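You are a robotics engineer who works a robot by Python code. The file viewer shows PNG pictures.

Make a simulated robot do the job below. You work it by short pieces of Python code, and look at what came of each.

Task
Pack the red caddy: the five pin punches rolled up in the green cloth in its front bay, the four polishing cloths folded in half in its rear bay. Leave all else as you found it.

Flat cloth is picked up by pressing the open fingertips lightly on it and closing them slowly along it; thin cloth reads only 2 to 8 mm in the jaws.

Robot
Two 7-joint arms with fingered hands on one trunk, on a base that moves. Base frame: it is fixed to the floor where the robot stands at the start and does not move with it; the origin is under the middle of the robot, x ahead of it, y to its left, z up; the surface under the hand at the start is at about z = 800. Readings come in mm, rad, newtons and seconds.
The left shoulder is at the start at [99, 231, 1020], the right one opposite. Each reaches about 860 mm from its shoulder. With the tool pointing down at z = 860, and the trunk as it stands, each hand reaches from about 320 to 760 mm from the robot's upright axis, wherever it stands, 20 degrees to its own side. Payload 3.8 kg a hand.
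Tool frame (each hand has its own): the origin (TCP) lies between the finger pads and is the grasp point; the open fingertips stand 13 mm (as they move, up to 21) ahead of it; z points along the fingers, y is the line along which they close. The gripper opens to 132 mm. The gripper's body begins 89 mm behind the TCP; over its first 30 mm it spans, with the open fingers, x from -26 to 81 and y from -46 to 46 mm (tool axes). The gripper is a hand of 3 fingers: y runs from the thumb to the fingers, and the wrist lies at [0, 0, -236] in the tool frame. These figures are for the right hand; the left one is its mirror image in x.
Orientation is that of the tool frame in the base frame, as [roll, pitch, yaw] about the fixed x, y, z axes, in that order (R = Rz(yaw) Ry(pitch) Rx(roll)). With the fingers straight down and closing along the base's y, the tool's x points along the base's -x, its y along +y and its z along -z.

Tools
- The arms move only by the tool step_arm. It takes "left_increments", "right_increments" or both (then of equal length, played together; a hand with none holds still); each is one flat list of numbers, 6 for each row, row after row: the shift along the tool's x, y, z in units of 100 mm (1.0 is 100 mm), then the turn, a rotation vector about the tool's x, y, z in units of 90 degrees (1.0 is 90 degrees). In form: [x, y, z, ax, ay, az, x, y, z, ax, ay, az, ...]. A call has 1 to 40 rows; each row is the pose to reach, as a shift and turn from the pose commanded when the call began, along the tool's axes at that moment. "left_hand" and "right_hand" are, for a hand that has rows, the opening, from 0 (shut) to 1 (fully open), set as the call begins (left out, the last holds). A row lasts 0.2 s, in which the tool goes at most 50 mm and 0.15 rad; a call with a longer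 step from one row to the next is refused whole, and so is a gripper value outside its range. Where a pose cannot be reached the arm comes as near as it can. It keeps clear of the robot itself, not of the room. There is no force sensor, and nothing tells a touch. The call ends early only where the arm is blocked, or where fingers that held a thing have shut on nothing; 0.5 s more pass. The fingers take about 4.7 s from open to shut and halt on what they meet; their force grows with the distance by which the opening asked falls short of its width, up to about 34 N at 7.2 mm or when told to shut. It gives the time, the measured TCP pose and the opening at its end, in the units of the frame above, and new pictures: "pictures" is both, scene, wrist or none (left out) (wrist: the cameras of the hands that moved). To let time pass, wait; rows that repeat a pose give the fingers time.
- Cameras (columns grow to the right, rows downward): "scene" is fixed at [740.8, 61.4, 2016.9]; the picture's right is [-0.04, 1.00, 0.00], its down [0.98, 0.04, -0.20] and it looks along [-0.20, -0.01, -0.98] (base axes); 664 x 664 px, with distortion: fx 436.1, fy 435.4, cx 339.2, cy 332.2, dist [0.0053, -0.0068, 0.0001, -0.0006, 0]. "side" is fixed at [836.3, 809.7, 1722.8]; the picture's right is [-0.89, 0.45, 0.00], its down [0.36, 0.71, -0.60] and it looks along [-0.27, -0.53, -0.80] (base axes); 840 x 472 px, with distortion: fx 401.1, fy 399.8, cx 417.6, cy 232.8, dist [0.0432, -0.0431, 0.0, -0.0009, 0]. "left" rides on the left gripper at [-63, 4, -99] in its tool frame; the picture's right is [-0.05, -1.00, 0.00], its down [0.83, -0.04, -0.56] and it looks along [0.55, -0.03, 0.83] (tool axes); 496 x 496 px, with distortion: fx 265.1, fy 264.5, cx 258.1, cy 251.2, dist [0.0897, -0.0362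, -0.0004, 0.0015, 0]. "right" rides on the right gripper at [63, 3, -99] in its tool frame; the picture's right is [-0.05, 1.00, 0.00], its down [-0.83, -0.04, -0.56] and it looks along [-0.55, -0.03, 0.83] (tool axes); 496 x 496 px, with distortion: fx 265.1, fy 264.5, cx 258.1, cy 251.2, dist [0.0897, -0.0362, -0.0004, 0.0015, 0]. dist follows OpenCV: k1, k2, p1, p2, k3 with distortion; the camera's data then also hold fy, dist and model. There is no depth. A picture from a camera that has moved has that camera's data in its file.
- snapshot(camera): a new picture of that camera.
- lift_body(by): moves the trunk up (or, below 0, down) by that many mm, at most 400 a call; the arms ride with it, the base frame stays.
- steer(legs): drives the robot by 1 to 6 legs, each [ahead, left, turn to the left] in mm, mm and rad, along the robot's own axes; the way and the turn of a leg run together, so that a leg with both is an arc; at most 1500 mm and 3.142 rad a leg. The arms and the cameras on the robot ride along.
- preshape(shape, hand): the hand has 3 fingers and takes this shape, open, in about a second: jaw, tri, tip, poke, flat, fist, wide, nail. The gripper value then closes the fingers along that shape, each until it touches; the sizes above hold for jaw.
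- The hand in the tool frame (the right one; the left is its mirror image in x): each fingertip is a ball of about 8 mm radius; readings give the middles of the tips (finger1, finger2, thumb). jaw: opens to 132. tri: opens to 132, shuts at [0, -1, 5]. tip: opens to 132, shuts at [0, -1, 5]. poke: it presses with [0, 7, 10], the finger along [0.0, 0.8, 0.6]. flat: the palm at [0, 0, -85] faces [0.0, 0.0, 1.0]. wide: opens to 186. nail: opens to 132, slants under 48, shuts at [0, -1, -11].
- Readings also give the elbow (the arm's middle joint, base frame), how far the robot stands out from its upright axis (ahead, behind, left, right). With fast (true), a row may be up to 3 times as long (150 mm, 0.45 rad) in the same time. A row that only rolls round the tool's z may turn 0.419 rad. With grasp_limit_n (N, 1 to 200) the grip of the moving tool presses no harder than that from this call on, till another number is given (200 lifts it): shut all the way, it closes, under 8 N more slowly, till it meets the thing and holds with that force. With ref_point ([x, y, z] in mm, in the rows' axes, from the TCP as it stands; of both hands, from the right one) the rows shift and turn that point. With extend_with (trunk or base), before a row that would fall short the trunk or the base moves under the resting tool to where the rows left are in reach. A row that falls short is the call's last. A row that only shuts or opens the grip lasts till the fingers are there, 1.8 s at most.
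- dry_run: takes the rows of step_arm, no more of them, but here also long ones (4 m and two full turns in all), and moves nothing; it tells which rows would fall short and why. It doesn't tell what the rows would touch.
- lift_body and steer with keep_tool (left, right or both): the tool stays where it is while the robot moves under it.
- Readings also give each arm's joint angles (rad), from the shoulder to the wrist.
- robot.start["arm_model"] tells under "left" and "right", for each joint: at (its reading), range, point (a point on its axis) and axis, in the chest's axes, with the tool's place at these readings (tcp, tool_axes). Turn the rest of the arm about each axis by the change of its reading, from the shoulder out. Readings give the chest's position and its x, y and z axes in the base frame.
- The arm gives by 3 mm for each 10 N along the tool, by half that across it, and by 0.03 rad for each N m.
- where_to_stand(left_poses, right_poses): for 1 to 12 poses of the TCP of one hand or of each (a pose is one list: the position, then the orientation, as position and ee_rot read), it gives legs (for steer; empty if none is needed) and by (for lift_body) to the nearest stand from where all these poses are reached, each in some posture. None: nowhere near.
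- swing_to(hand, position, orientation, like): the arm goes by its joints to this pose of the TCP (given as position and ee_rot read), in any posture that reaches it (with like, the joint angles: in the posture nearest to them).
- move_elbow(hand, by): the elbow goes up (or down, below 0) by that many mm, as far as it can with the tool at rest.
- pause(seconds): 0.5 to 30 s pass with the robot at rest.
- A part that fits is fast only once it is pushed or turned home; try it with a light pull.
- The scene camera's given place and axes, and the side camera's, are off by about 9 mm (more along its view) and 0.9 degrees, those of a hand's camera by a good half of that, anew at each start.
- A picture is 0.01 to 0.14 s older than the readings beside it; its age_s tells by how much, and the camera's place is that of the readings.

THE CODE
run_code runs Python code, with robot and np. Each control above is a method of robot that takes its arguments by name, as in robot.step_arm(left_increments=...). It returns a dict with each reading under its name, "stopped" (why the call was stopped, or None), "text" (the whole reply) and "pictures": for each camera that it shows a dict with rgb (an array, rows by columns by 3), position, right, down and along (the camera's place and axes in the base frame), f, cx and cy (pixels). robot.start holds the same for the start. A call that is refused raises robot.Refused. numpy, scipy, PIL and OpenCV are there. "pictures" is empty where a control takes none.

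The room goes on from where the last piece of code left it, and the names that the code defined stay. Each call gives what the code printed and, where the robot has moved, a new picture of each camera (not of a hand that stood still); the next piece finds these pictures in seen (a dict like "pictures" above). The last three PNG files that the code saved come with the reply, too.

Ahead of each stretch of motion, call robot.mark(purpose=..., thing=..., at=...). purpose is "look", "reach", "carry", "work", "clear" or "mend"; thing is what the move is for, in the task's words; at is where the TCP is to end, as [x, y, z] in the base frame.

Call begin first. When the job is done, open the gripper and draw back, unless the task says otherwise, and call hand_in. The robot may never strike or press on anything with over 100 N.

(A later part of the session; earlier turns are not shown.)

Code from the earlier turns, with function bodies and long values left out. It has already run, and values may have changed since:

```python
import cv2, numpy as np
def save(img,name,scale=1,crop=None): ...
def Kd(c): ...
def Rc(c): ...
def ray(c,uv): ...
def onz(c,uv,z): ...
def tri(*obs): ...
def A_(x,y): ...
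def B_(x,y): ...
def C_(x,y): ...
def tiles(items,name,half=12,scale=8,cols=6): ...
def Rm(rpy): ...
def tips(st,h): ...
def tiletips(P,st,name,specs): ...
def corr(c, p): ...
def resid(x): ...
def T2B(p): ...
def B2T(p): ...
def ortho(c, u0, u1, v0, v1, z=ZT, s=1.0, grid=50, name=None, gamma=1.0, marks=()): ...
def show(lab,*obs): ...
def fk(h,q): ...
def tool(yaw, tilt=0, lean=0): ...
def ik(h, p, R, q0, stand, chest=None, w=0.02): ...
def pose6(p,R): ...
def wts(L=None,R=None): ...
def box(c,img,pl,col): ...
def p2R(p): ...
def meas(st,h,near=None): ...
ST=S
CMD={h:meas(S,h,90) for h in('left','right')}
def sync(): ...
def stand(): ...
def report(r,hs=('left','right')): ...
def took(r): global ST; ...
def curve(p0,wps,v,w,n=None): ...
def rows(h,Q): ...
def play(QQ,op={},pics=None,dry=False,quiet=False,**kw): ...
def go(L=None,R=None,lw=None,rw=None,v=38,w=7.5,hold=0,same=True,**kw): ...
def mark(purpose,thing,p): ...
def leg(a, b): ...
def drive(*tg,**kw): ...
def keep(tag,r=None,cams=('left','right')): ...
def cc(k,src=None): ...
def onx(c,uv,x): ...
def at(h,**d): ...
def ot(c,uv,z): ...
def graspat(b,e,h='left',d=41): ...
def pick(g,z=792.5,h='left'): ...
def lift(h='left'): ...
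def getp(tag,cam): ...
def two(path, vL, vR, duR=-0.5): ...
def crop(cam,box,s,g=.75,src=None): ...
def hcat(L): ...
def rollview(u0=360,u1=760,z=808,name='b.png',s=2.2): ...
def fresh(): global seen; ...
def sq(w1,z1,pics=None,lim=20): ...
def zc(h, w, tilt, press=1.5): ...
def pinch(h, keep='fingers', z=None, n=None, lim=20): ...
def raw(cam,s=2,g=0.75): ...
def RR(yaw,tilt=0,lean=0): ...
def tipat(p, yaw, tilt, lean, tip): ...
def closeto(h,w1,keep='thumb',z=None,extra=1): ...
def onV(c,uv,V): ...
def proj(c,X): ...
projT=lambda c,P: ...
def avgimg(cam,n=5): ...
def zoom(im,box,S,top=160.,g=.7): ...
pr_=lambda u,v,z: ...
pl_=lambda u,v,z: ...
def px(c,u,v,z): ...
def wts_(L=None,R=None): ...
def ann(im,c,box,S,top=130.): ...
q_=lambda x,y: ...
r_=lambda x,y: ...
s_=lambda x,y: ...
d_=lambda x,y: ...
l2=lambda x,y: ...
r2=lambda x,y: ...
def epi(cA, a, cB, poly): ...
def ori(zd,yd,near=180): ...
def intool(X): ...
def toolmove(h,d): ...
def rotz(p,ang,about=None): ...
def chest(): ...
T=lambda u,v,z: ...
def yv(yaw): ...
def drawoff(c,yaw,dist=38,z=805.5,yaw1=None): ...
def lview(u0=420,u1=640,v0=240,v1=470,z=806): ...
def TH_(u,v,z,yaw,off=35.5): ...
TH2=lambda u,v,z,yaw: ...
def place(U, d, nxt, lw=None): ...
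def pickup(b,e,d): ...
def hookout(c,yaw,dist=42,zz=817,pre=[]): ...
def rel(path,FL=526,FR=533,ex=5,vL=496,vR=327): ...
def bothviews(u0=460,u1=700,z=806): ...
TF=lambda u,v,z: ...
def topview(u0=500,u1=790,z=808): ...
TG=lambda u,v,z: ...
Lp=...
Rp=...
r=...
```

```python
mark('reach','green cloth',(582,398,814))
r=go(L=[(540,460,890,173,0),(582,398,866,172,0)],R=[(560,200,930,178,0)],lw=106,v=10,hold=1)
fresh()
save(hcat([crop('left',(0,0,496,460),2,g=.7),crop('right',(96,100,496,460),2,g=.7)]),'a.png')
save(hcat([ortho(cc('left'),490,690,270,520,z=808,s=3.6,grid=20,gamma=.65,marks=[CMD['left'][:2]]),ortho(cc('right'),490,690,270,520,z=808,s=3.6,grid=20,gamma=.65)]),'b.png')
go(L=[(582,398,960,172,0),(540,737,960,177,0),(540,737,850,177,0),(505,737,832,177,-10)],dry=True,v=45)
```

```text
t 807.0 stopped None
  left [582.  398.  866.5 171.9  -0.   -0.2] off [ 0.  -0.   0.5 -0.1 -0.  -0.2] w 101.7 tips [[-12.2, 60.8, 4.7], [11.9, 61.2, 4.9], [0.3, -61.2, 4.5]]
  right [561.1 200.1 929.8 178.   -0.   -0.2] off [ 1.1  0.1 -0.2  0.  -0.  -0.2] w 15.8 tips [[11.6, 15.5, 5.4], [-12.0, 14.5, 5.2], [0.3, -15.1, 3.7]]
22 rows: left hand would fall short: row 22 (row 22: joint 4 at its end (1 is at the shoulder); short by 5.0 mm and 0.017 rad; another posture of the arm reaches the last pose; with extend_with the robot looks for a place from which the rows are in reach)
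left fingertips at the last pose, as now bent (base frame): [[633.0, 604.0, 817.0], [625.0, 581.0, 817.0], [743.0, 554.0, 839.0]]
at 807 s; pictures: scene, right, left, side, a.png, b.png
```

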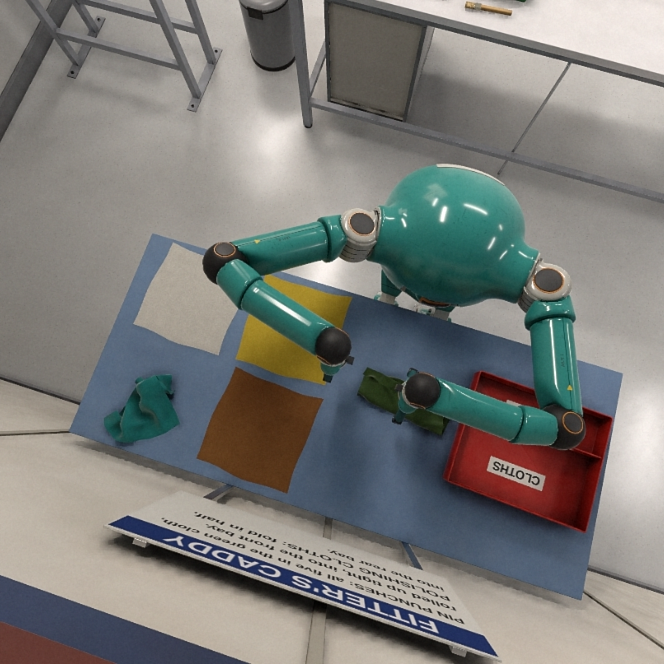

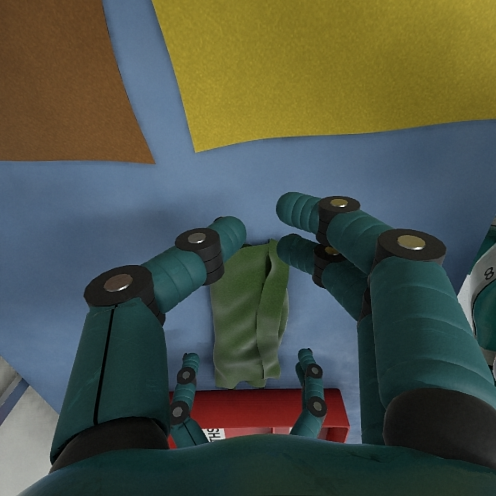

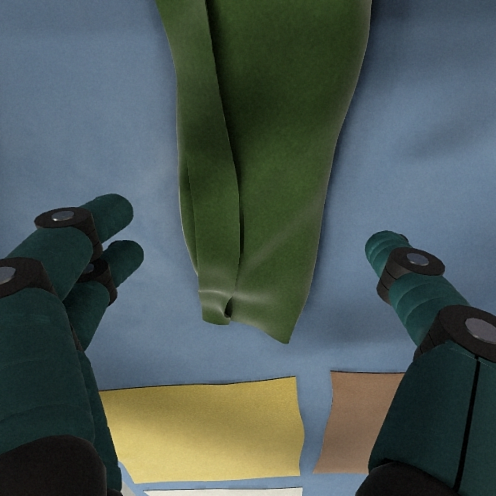

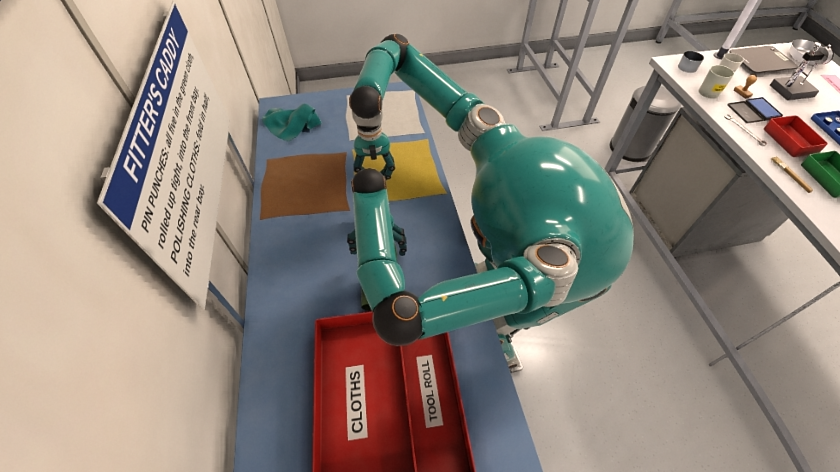

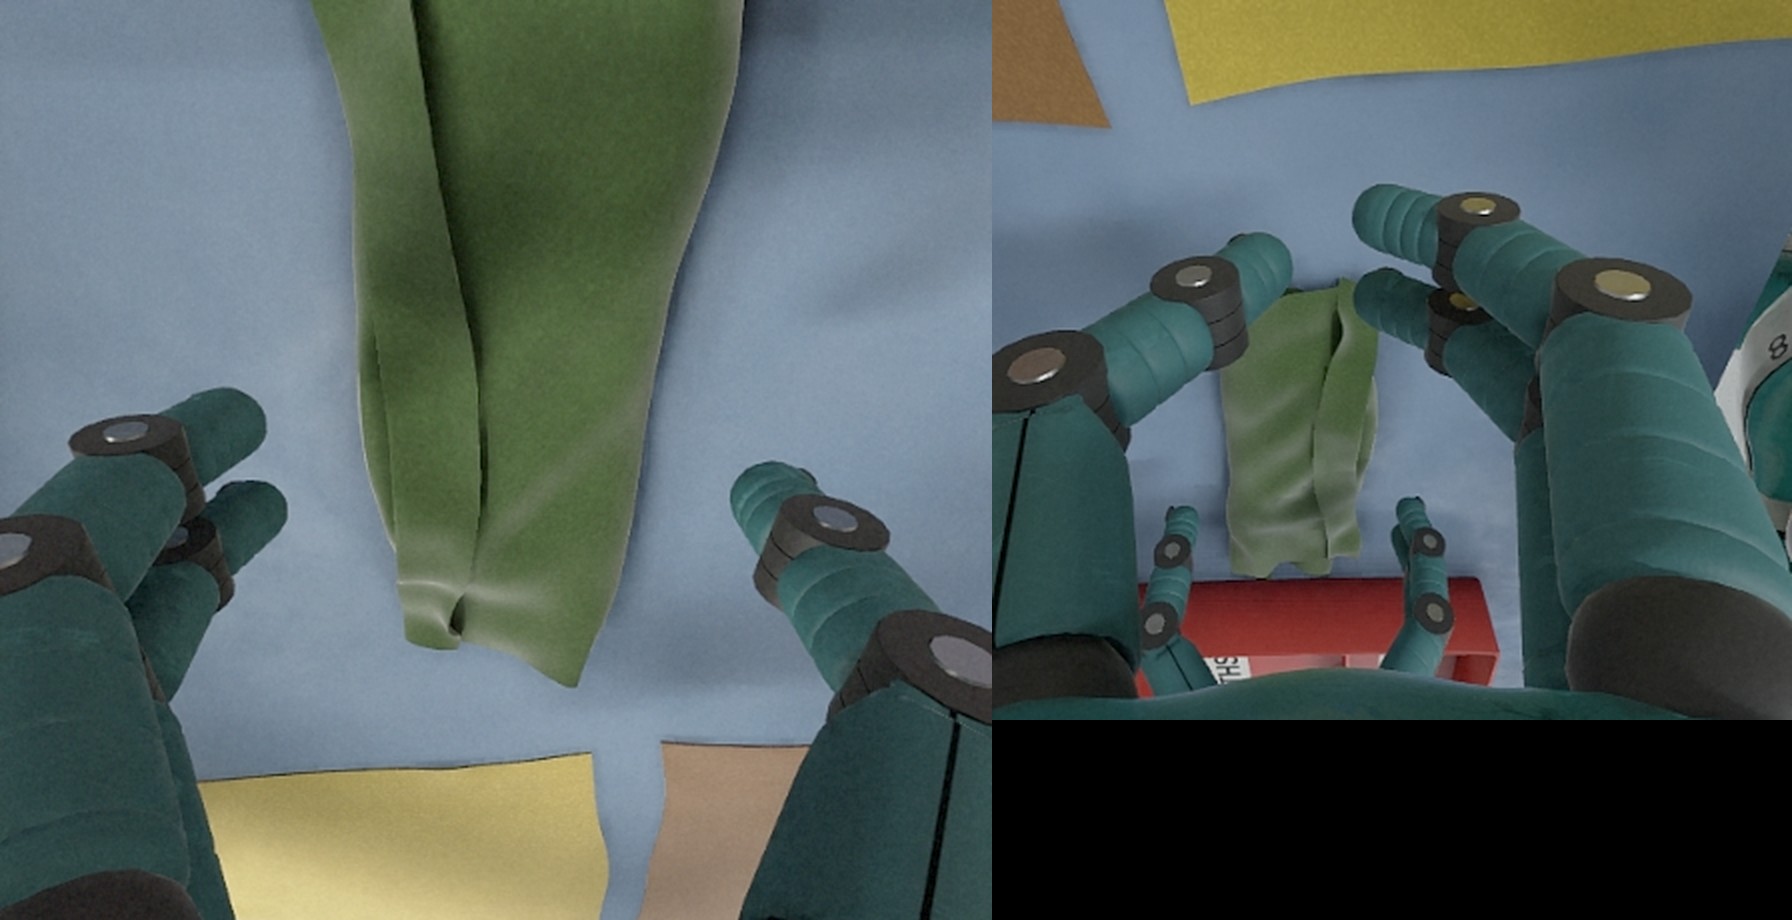

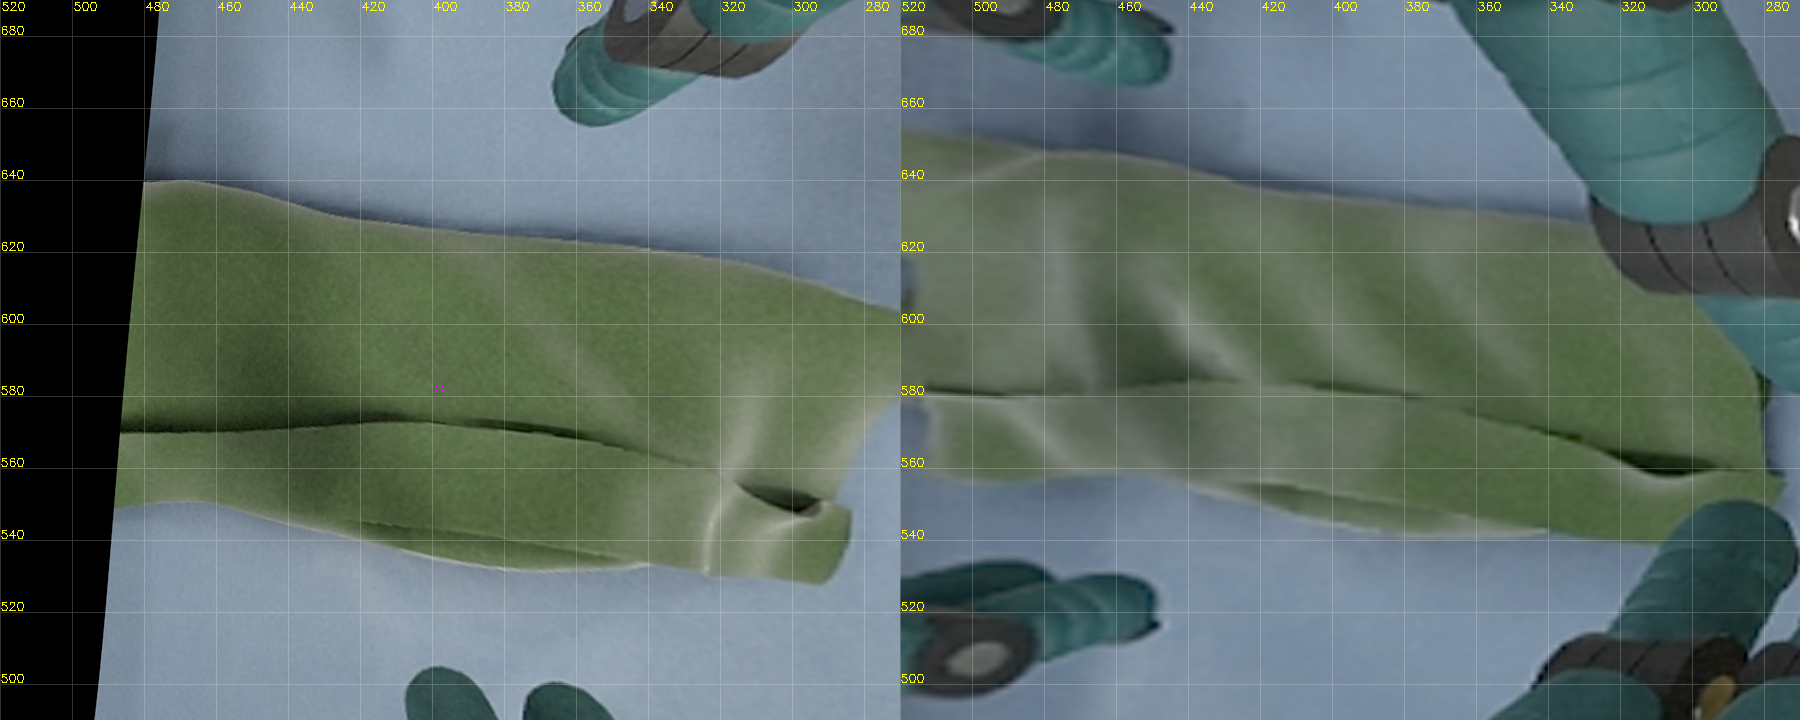

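```python
r=go(L=[(580.5,398,830,173,0),(580.5,398,813.5,173,0)],v=14)
mark('work','green cloth',(580,398,813))
r=play({'left':np.array([at('left')]*11)},{'left':46},grasp_limit_n=22)
def sackview():
    fresh()
    save(hcat([crop('left',(0,0,496,460),2,g=.7),crop('right',(150,180,400,430),3.6,g=.7)]),'a.png')
    out=[]
    for k in('scene','side'):
        c=dict(cc(k)); c['rgb']=avgimg(k,3).astype(np.uint8); out.append(ortho(c,480,700,260,560,z=815,s=3,grid=20,gamma=.6))
    save(hcat(out),'b.png')
sackview()
```

```text
t 808.6 stopped None
  left [579.9 398.1 813.9 172.8   0.   -0.1] off [-0.6  0.1  0.4 -0.2  0.  -0.1] w 101.7 tips [[-12.2, 60.8, 4.7], [11.9, 61.2, 4.9], [0.3, -61.2, 4.5]]
t 812.3 stopped None
  left [580.6 397.1 819.8 172.8  -0.3  -0.3] off [ 0.1 -0.9  6.3 -0.2 -0.3 -0.3] w 57.7 tips [[-11.5, 30.6, 5.0], [12.1, 30.5, 5.1], [-0.1, -44.2, 3.8]]
at 816 s; pictures: scene, left, side, a.png, b.png
```

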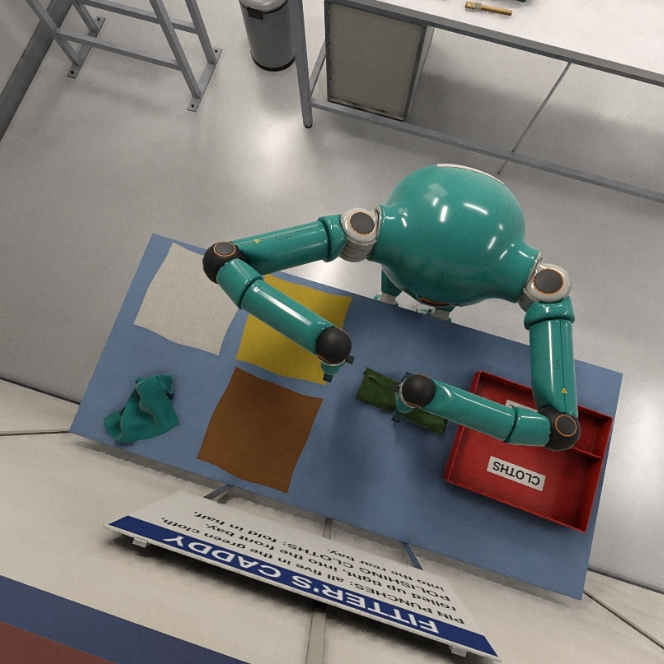

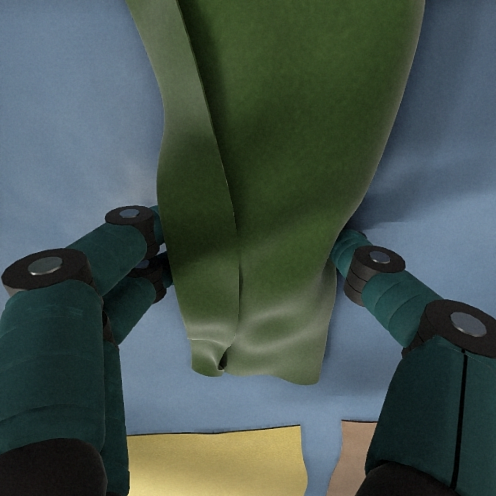

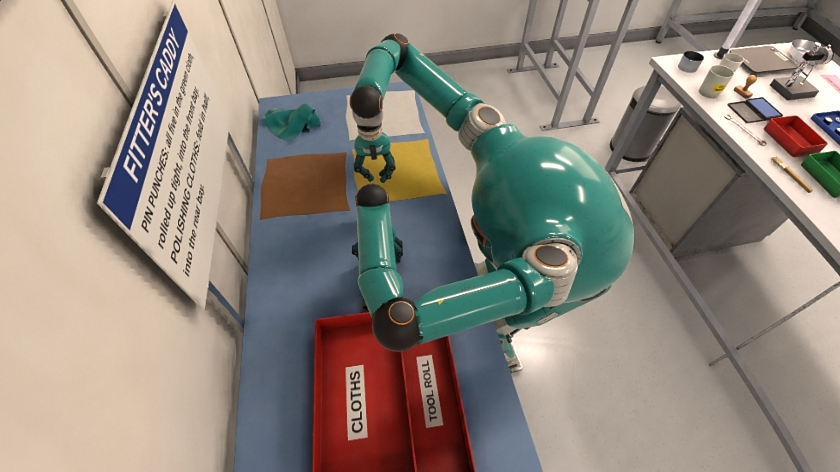

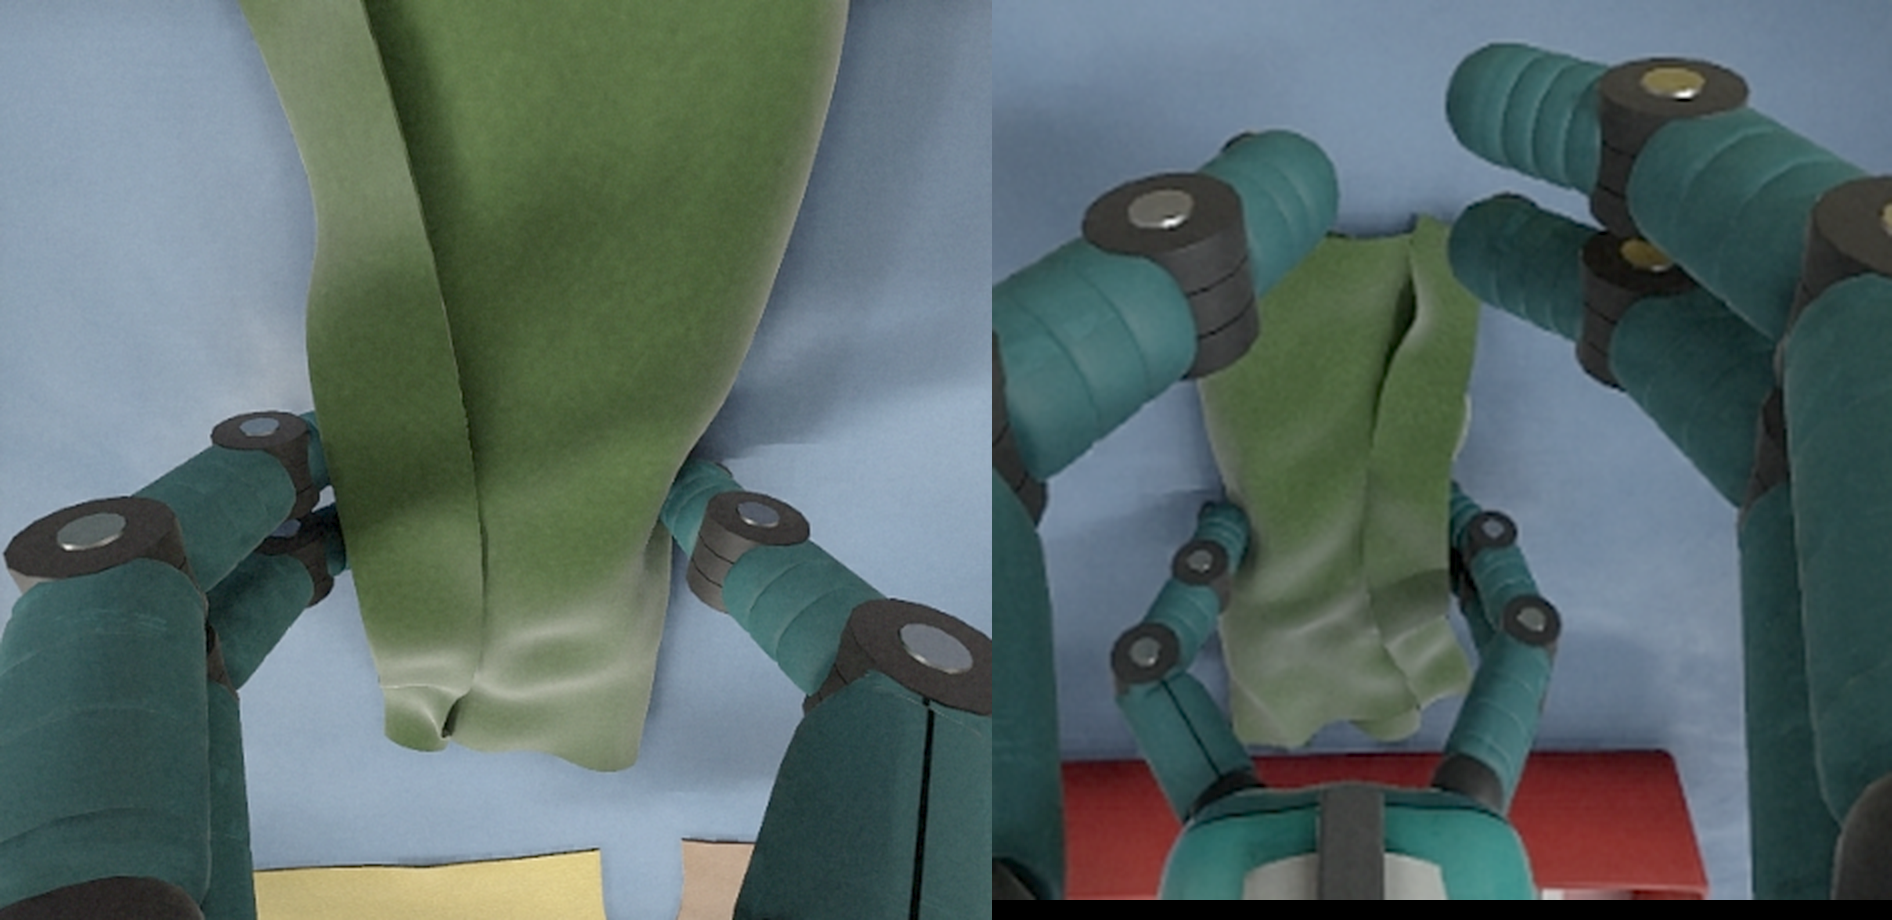

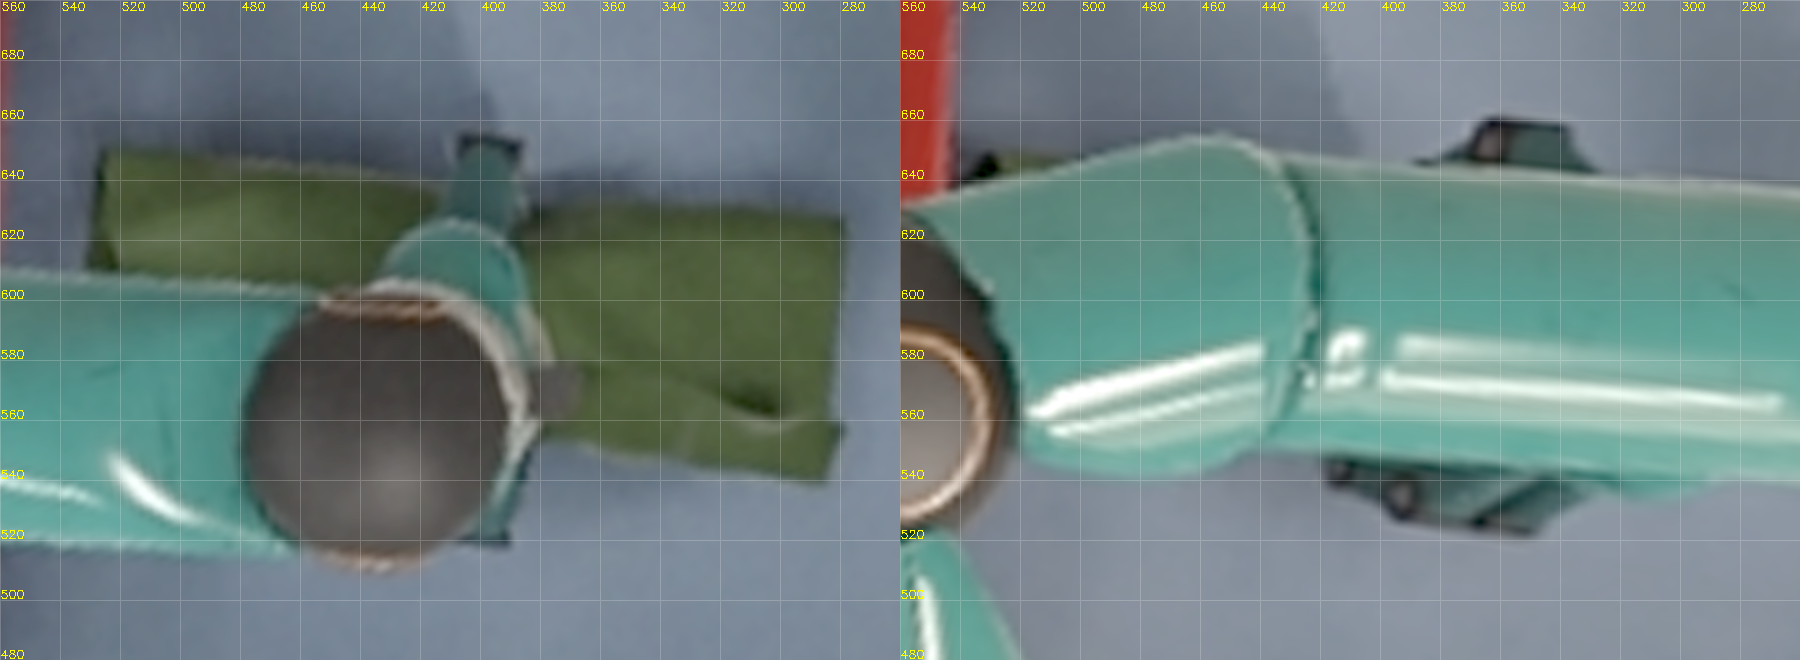

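```python
Q=np.array([(580,398,z,173,t,0) for z,t in[(818,-4),(822,-9),(826,-14),(829,-17),(831,-18),(833,-18),(835,-16),(837,-14),(838,-12),(839,-11),(839,-10),(839,-10)]],float)
Q[:,0]=[580,580,579,578,577,577,577,577,577,577,577,577]
r=play({'left':Q},{'left':0},grasp_limit_n=28)
fresh()
save(hcat([crop('left',(0,0,496,460),2,g=.7),crop('right',(150,180,400,430),3.6,g=.7)]),'a.png')
```

```text
t 820.4 stopped stopped in row 6 (left hand): the held thing left the tool; the commanded pose is now the measured one
  left [576.7 397.6 833.1 172.8 -18.   -0.4] off [-0.3 -0.4 -5.9 -0.2 -8.  -0.4] w 32.9 tips [[-12.2, 18.7, 5.0], [11.3, 20.6, 5.6], [-0.2, -28.1, 3.8]]
time: 820.4
left_position: [662.6, 227.3, 833.1]
left_ee_rot: [-2.829, 0.033, -1.966]
left_width: 32.9
left_shape: jaw
left_fingertips: [[-12.2, 18.7, 5.0], [11.3, 20.6, 5.6], [-0.2, -28.1, 3.8]]
left_joint angles: [2.269, 0.784, -1.353, 2.182, -1.674, 1.58, 1.778]
left_elbow: [735.2, 511.0, 1078.1]
right_position: [593.5, 41.3, 930.0]
right_ee_rot: [3.142, -0.004, -1.878]
right_width: 15.8
right_shape: jaw
right_fingertips: [[11.6, 15.5, 5.4], [-12.0, 14.5, 5.2], [0.3, -15.1, 3.7]]
right_joint angles: [2.367, 1.461, -1.286, 2.176, 2.039, -1.682, -1.829]
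right_elbow: [414.0, -192.0, 1120.9]
left joints allow a turn about the tool's z of: [4.712, -1.222]
trunk travel left (down, up): [-300.0, 182.0]
robot x, y, heading: [259.1, 337.6, -0.272]
stands out: [480.0, 290.0, 360.0, 530.0]
chest position: [311.3, 324.5, 1001.5]
chest axes: [[0.8118, -0.2278, -0.5377], [0.2702, 0.9628, 0.0], [0.5177, -0.1453, 0.8431]]
stopped in row 6 (left hand): the held thing left the tool; the commanded pose is now the measured one
Traceback (most recent call last):
  File "code295", line 3, in <module>
    r=play({'left':Q},{'left':0},grasp_limit_n=28)
  File "code11", line 48, in play
    report(r,QQ); print(r['text']); sync(); raise RuntimeError('stopped: '+str(r['stopped']))
                                            ^^^^^^^^^^^^^^^^^^^^^^^^^^^^^^^^^^^^^^^^^^^^^^^^^
RuntimeError: stopped: stopped in row 6 (left hand): the held thing left the tool; the commanded pose is now the measured one
at 821 s; pictures: scene, left, side
```

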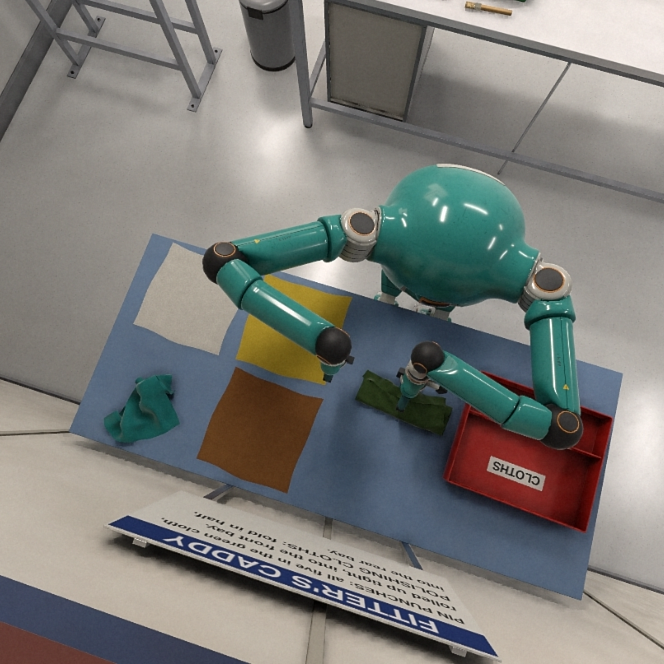

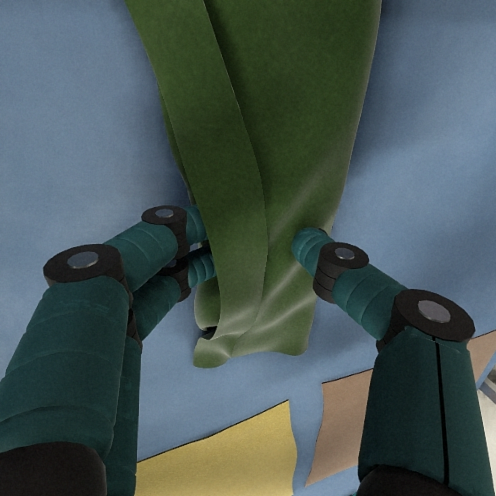

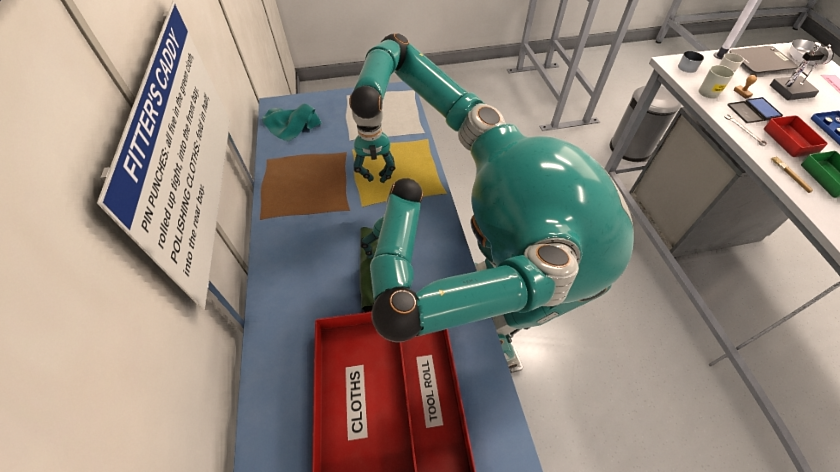

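```python
fresh()
import inspect
print(CMD)
sackview()
```

```text
{'left': array([576.72281949, 397.61141769, 833.1       , 172.76505371, -18.00302975,  -0.36008871]), 'right': array([560.35816889, 199.86661192, 930.        , 178.04809316,  -0.0155194 ,  -0.2298451 ])}
at 822 s; pictures: a.png, b.png
```

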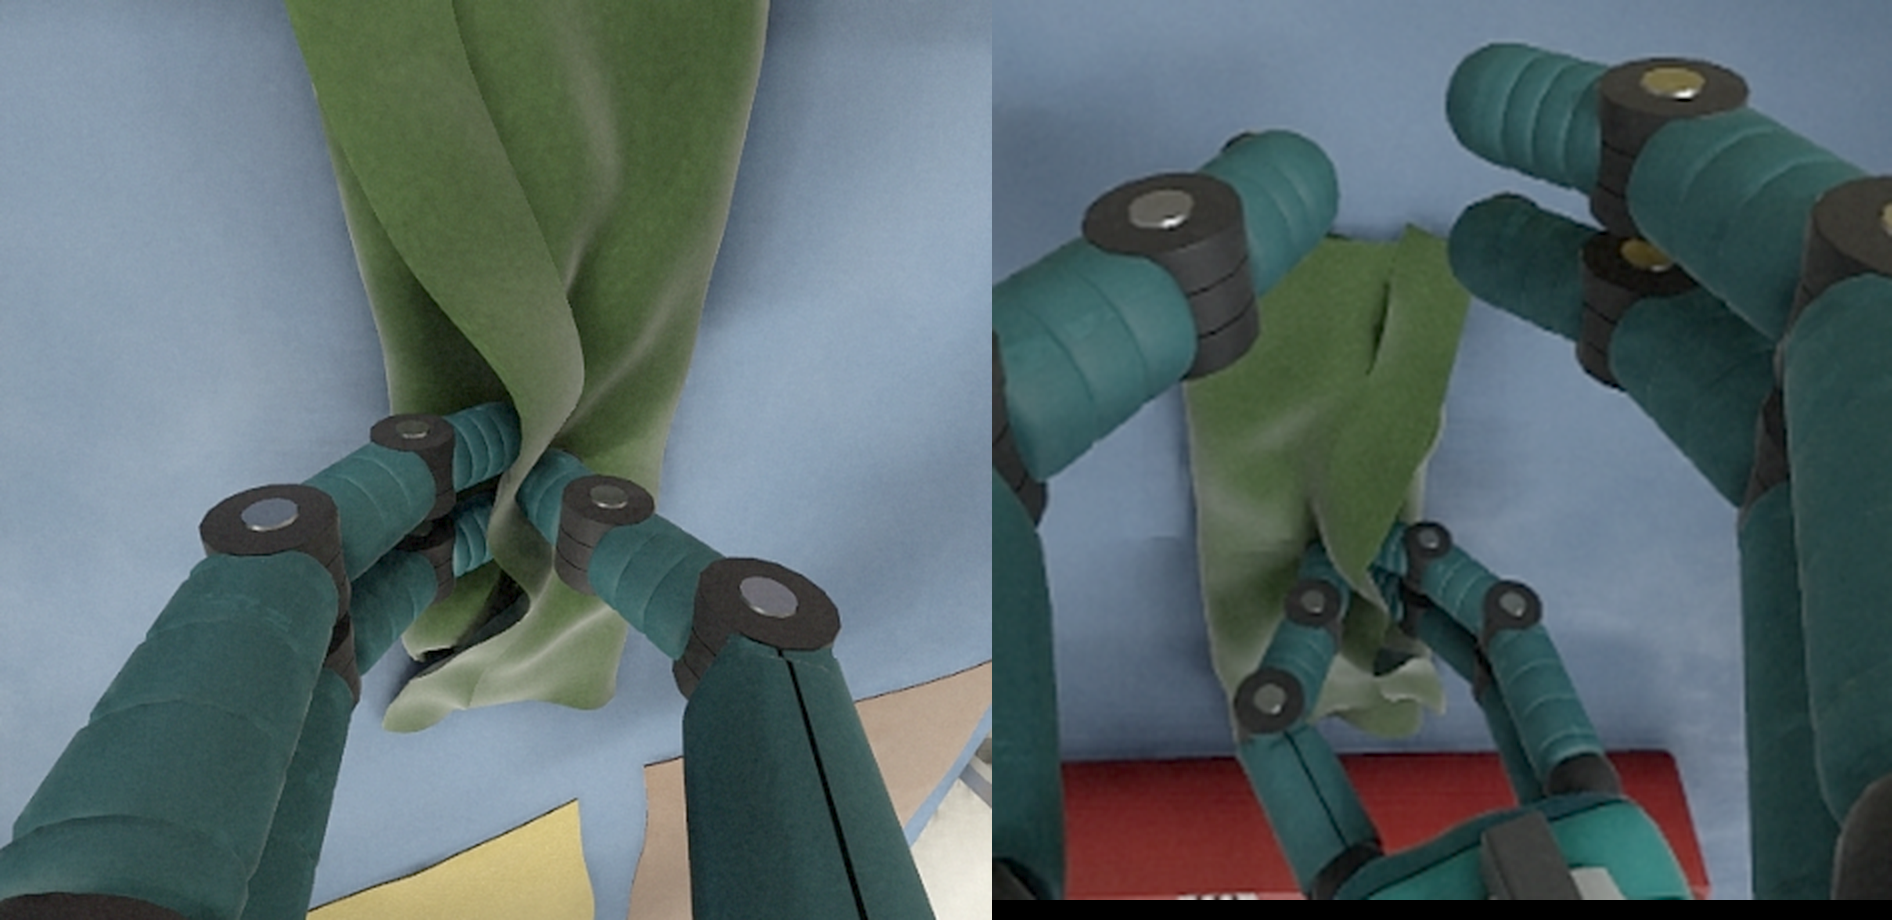

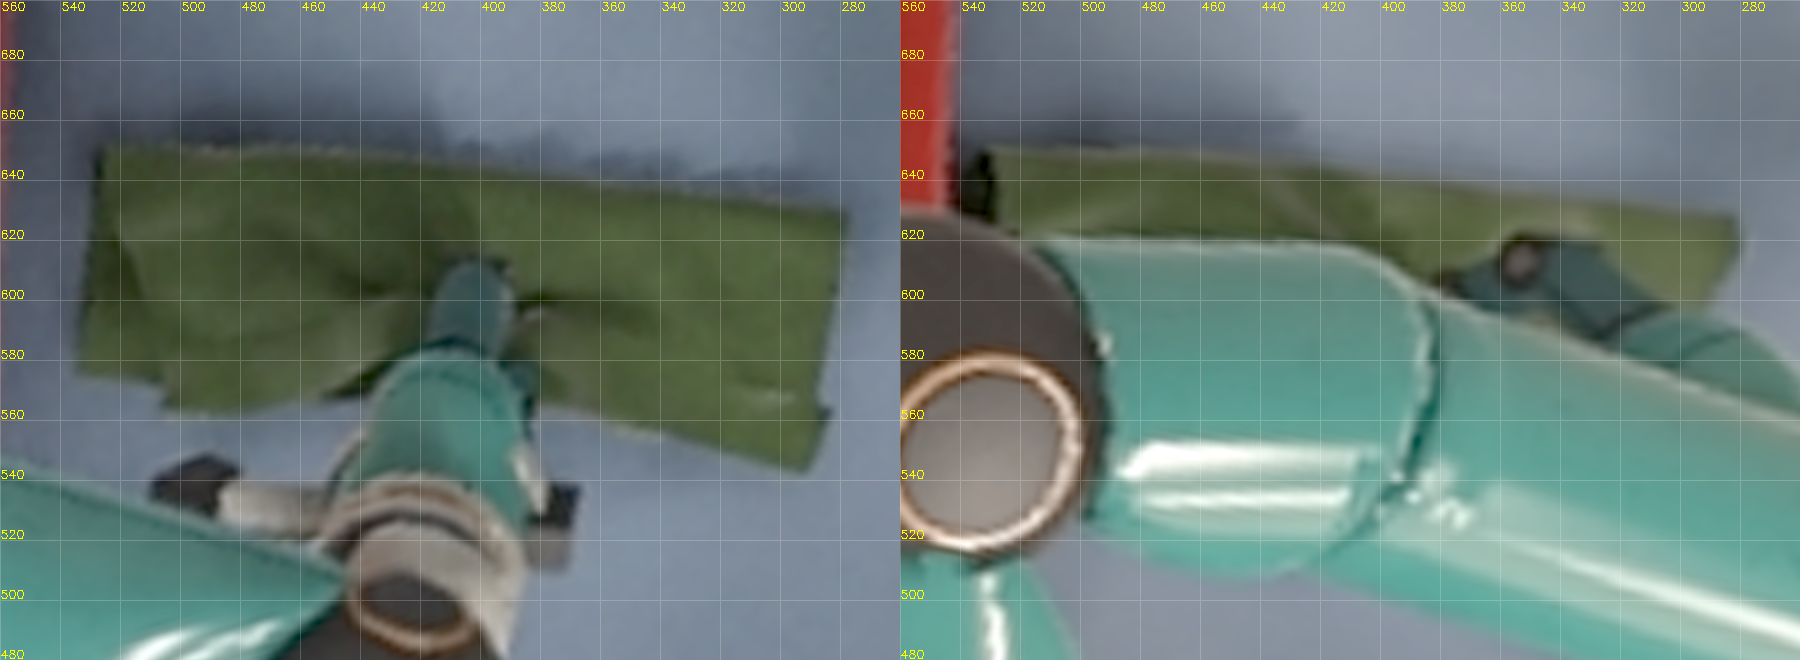

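```python
r=robot.snapshot(camera='left')
print(r['text'][:1500])
print(ST['left_width'])
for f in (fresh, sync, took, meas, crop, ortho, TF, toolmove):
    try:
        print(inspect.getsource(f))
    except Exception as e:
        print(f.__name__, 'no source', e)
im=avgimg('left',4)
c=dict(cc('left')); 
from PIL import Image
a=Image.fromarray((255*(im/255)**.6).astype(np.uint8)).crop((150,130,370,390)).resize((880,1040),Image.LANCZOS)
im2=avgimg('right',4)
b=Image.fromarray((255*(im2/255)**.6).astype(np.uint8)).crop((180,230,310,400)).resize((795,1040),Image.LANCZOS)
save(hcat([a,b]),'a.png')
```

```text
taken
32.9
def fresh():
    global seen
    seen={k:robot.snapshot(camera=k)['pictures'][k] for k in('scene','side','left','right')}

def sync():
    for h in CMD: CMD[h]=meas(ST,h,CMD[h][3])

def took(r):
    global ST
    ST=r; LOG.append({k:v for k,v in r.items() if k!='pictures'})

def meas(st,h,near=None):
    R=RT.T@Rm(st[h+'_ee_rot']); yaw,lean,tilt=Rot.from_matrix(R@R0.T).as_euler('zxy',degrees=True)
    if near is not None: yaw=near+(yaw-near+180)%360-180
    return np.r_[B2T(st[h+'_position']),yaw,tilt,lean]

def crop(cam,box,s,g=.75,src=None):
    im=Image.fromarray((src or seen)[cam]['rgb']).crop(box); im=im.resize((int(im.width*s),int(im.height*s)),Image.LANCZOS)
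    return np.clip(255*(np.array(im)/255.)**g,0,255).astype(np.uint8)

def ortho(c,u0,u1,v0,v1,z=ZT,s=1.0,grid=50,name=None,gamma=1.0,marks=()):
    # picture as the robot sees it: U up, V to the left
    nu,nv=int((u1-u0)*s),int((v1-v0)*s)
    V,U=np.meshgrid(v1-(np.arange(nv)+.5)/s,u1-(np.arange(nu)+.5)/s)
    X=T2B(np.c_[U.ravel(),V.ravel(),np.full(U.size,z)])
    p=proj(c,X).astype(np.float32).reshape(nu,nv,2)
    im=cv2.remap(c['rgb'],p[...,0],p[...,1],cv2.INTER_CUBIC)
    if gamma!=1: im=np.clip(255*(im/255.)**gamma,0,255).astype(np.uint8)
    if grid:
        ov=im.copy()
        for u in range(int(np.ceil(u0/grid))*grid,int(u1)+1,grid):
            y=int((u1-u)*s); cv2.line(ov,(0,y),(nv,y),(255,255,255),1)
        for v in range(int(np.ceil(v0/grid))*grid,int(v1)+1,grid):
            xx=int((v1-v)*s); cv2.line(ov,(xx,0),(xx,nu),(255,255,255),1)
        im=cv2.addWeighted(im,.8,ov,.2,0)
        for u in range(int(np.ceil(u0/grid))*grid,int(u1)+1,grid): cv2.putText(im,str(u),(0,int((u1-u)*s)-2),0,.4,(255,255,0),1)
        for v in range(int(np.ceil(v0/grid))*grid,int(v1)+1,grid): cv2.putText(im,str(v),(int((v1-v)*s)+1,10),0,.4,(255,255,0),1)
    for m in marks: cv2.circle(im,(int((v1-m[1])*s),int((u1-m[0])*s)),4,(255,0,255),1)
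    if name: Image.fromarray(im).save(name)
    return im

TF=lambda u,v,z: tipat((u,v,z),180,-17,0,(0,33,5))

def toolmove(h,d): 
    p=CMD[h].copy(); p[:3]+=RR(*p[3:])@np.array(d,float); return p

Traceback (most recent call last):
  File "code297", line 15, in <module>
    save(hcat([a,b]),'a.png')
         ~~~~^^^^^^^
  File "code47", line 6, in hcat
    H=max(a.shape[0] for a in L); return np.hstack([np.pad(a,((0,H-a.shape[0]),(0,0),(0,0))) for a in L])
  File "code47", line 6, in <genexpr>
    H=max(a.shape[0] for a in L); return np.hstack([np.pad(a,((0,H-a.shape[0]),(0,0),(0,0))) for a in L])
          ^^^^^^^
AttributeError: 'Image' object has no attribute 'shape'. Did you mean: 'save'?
at 822 s; pictures: none, as the robot has not moved
```

```python
save(hcat([np.array(a),np.array(b)]),'a.png')
print(r.keys())
```

```text
dict_keys(['stopped', 'text', 'taken', 'pictures'])
at 822 s; pictures: a.png
```

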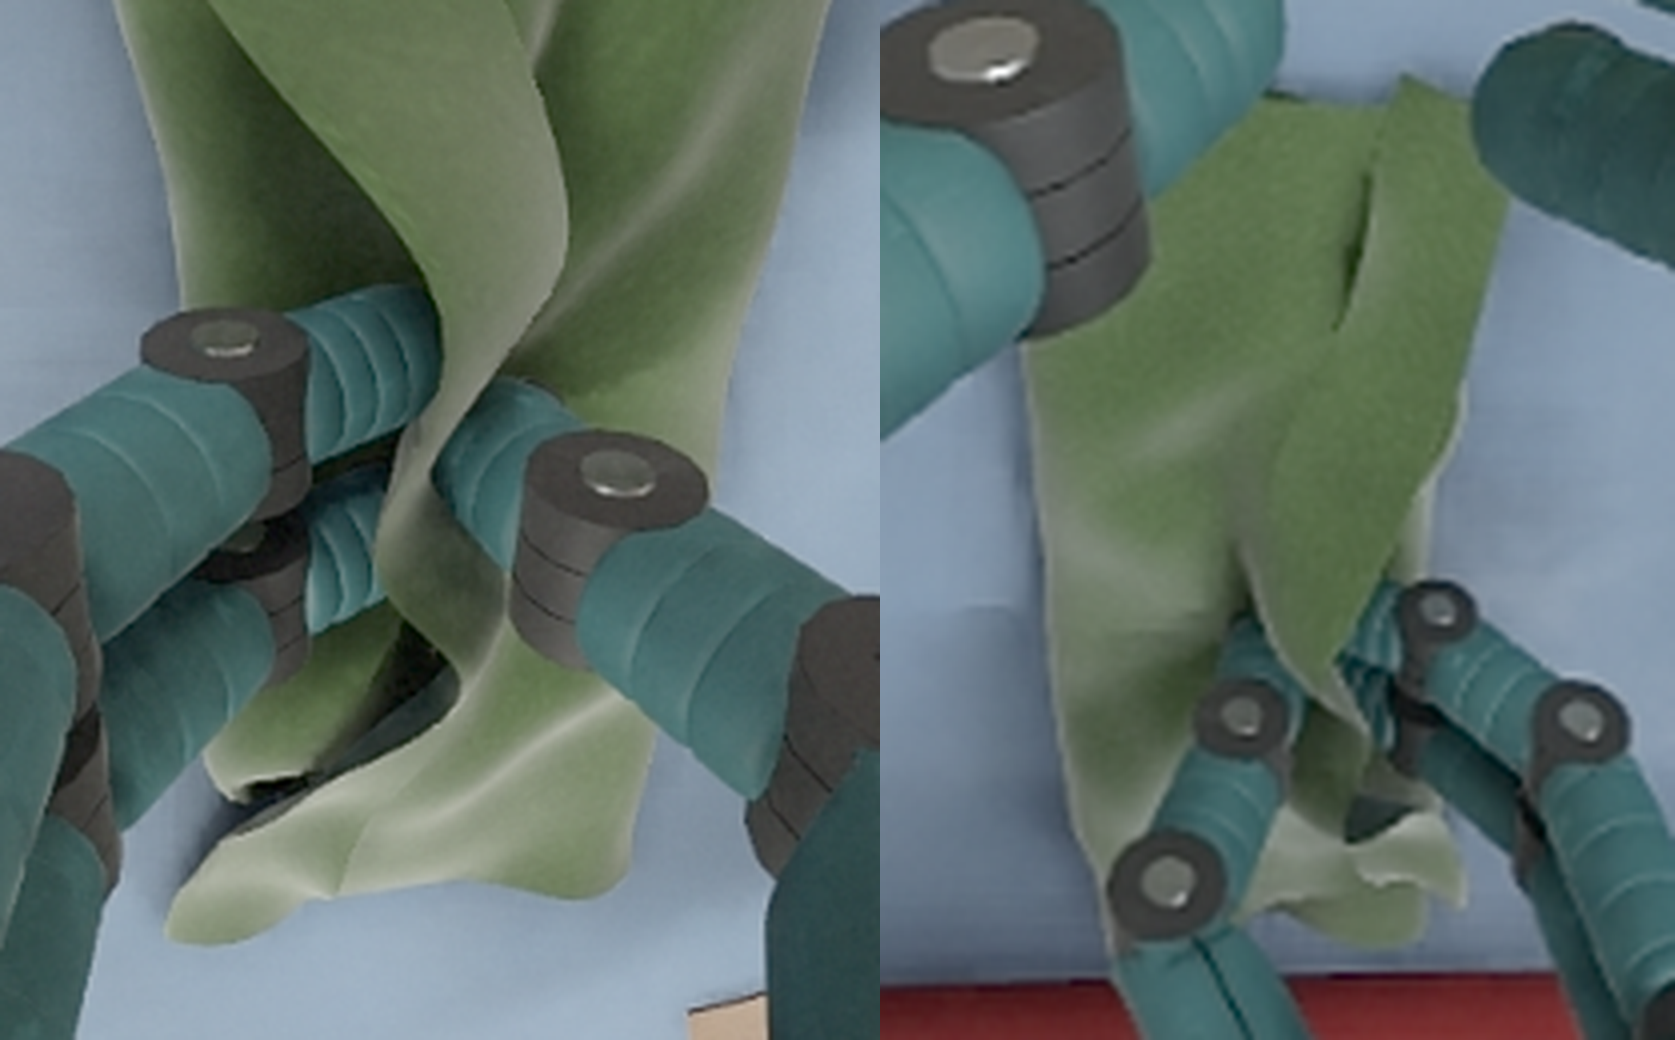

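```python
r=robot.pause(seconds=0.5); took(r); print(r['text'][:1500])
for k in r:
    if 'left' in k: print(k, r[k])
```

```text
time: 822.5
left_position: [662.6, 227.3, 833.2]
left_ee_rot: [-2.831, 0.033, -1.966]
left_width: 0.0
left_shape: jaw
left_fingertips: [[-12.1, 2.0, 5.4], [11.8, 1.0, 4.9], [0.7, -8.2, 3.7]]
left_joint angles: [2.269, 0.784, -1.353, 2.182, -1.672, 1.58, 1.777]
left_elbow: [735.2, 511.0, 1078.1]
right_position: [593.5, 41.3, 929.9]
right_ee_rot: [3.142, -0.004, -1.878]
right_width: 15.8
right_shape: jaw
right_fingertips: [[11.6, 15.5, 5.4], [-12.0, 14.5, 5.2], [0.3, -15.1, 3.7]]
right_joint angles: [2.365, 1.461, -1.286, 2.176, 2.039, -1.682, -1.829]
right_elbow: [414.0, -192.0, 1120.9]
trunk travel left (down, up): [-300.0, 182.0]
robot x, y, heading: [259.1, 337.7, -0.272]
stands out: [480.0, 290.0, 360.0, 530.0]
chest position: [311.3, 324.5, 1001.5]
chest axes: [[0.8117, -0.2278, -0.5378], [0.2702, 0.9628, 0.0], [0.5178, -0.1453, 0.8431]]
left_position [662.6, 227.3, 833.2]
left_ee_rot [-2.831, 0.033, -1.966]
left_width 0.0
left_shape jaw
left_fingertips [[-12.1, 2.0, 5.4], [11.8, 1.0, 4.9], [0.7, -8.2, 3.7]]
left_joint angles [2.269, 0.784, -1.353, 2.182, -1.672, 1.58, 1.777]
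left_elbow [735.2, 511.0, 1078.1]
trunk travel left (down, up) [-300.0, 182.0]
at 823 s; pictures: scene, left, side
```

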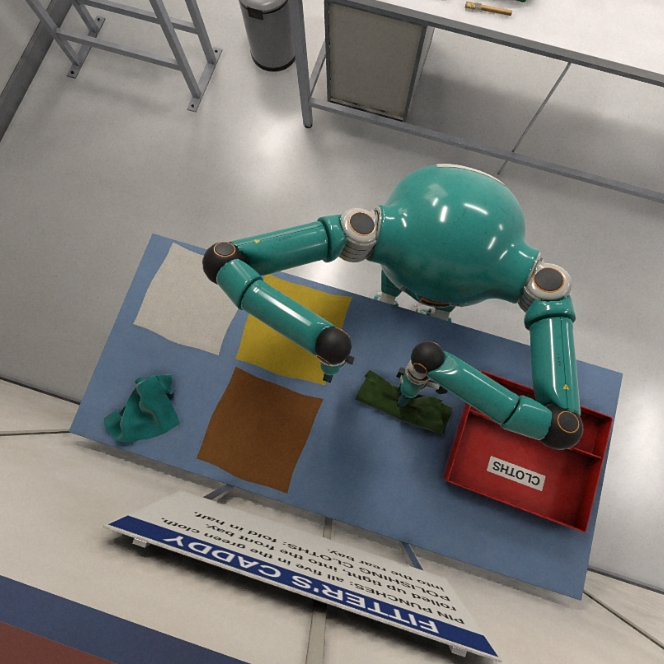

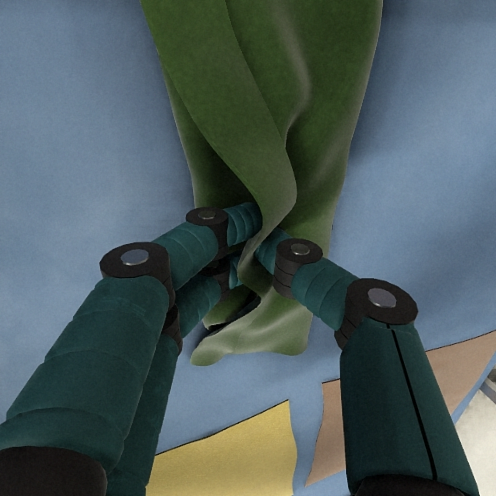

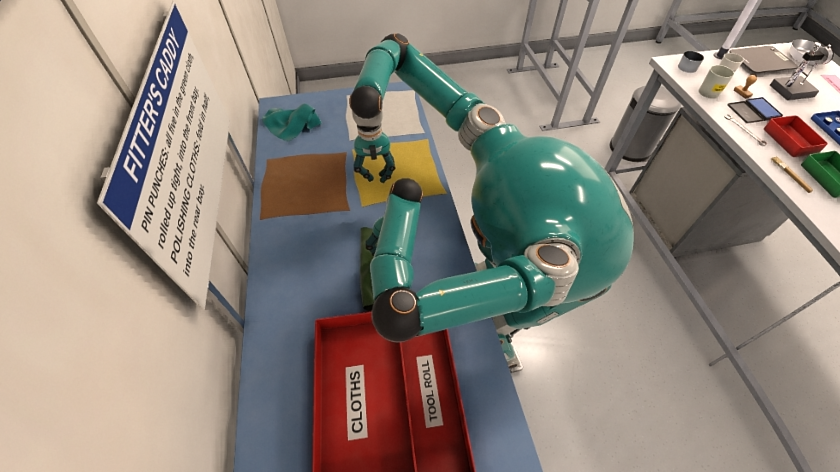

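```python
import linecache,re
ks=sorted([k for k in linecache.cache if re.fullmatch(r'code\d+',k)],key=lambda s:int(s[4:]))
print(len(ks),ks[-3:])
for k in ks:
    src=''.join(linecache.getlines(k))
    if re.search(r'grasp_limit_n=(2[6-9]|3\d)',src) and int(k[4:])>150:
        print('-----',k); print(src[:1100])
fresh()
c=dict(cc('left'))
o1=ortho(c,500,680,300,540,z=808,s=4,grid=10,gamma=.6)
save(o1,'a.png')
```

```text
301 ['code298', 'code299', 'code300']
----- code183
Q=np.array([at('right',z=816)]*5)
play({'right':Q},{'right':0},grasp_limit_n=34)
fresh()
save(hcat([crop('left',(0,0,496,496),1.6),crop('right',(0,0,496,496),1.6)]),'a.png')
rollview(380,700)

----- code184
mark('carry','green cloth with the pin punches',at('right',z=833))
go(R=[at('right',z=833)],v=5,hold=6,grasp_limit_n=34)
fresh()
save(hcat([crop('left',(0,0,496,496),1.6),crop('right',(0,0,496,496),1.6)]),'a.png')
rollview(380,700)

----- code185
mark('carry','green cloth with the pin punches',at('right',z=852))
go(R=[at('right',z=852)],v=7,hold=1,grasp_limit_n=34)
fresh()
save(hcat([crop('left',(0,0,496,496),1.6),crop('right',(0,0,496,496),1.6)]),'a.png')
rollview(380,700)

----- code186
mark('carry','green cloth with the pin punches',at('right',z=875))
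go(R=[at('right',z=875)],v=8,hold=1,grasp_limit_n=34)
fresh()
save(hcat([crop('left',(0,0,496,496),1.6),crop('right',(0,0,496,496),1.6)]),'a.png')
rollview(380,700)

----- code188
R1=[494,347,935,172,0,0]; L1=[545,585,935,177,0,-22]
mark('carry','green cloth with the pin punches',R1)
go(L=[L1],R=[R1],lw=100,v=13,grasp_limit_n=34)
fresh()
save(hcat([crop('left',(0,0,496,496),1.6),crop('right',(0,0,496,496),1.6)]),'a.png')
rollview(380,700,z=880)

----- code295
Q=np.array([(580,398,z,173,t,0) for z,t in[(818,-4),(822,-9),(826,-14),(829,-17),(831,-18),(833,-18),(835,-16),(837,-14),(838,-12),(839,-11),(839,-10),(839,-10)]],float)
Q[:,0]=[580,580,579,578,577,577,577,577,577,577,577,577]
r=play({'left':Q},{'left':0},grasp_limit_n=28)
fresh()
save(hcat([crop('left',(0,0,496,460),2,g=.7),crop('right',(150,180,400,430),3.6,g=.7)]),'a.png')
at 823 s; pictures: a.png
```

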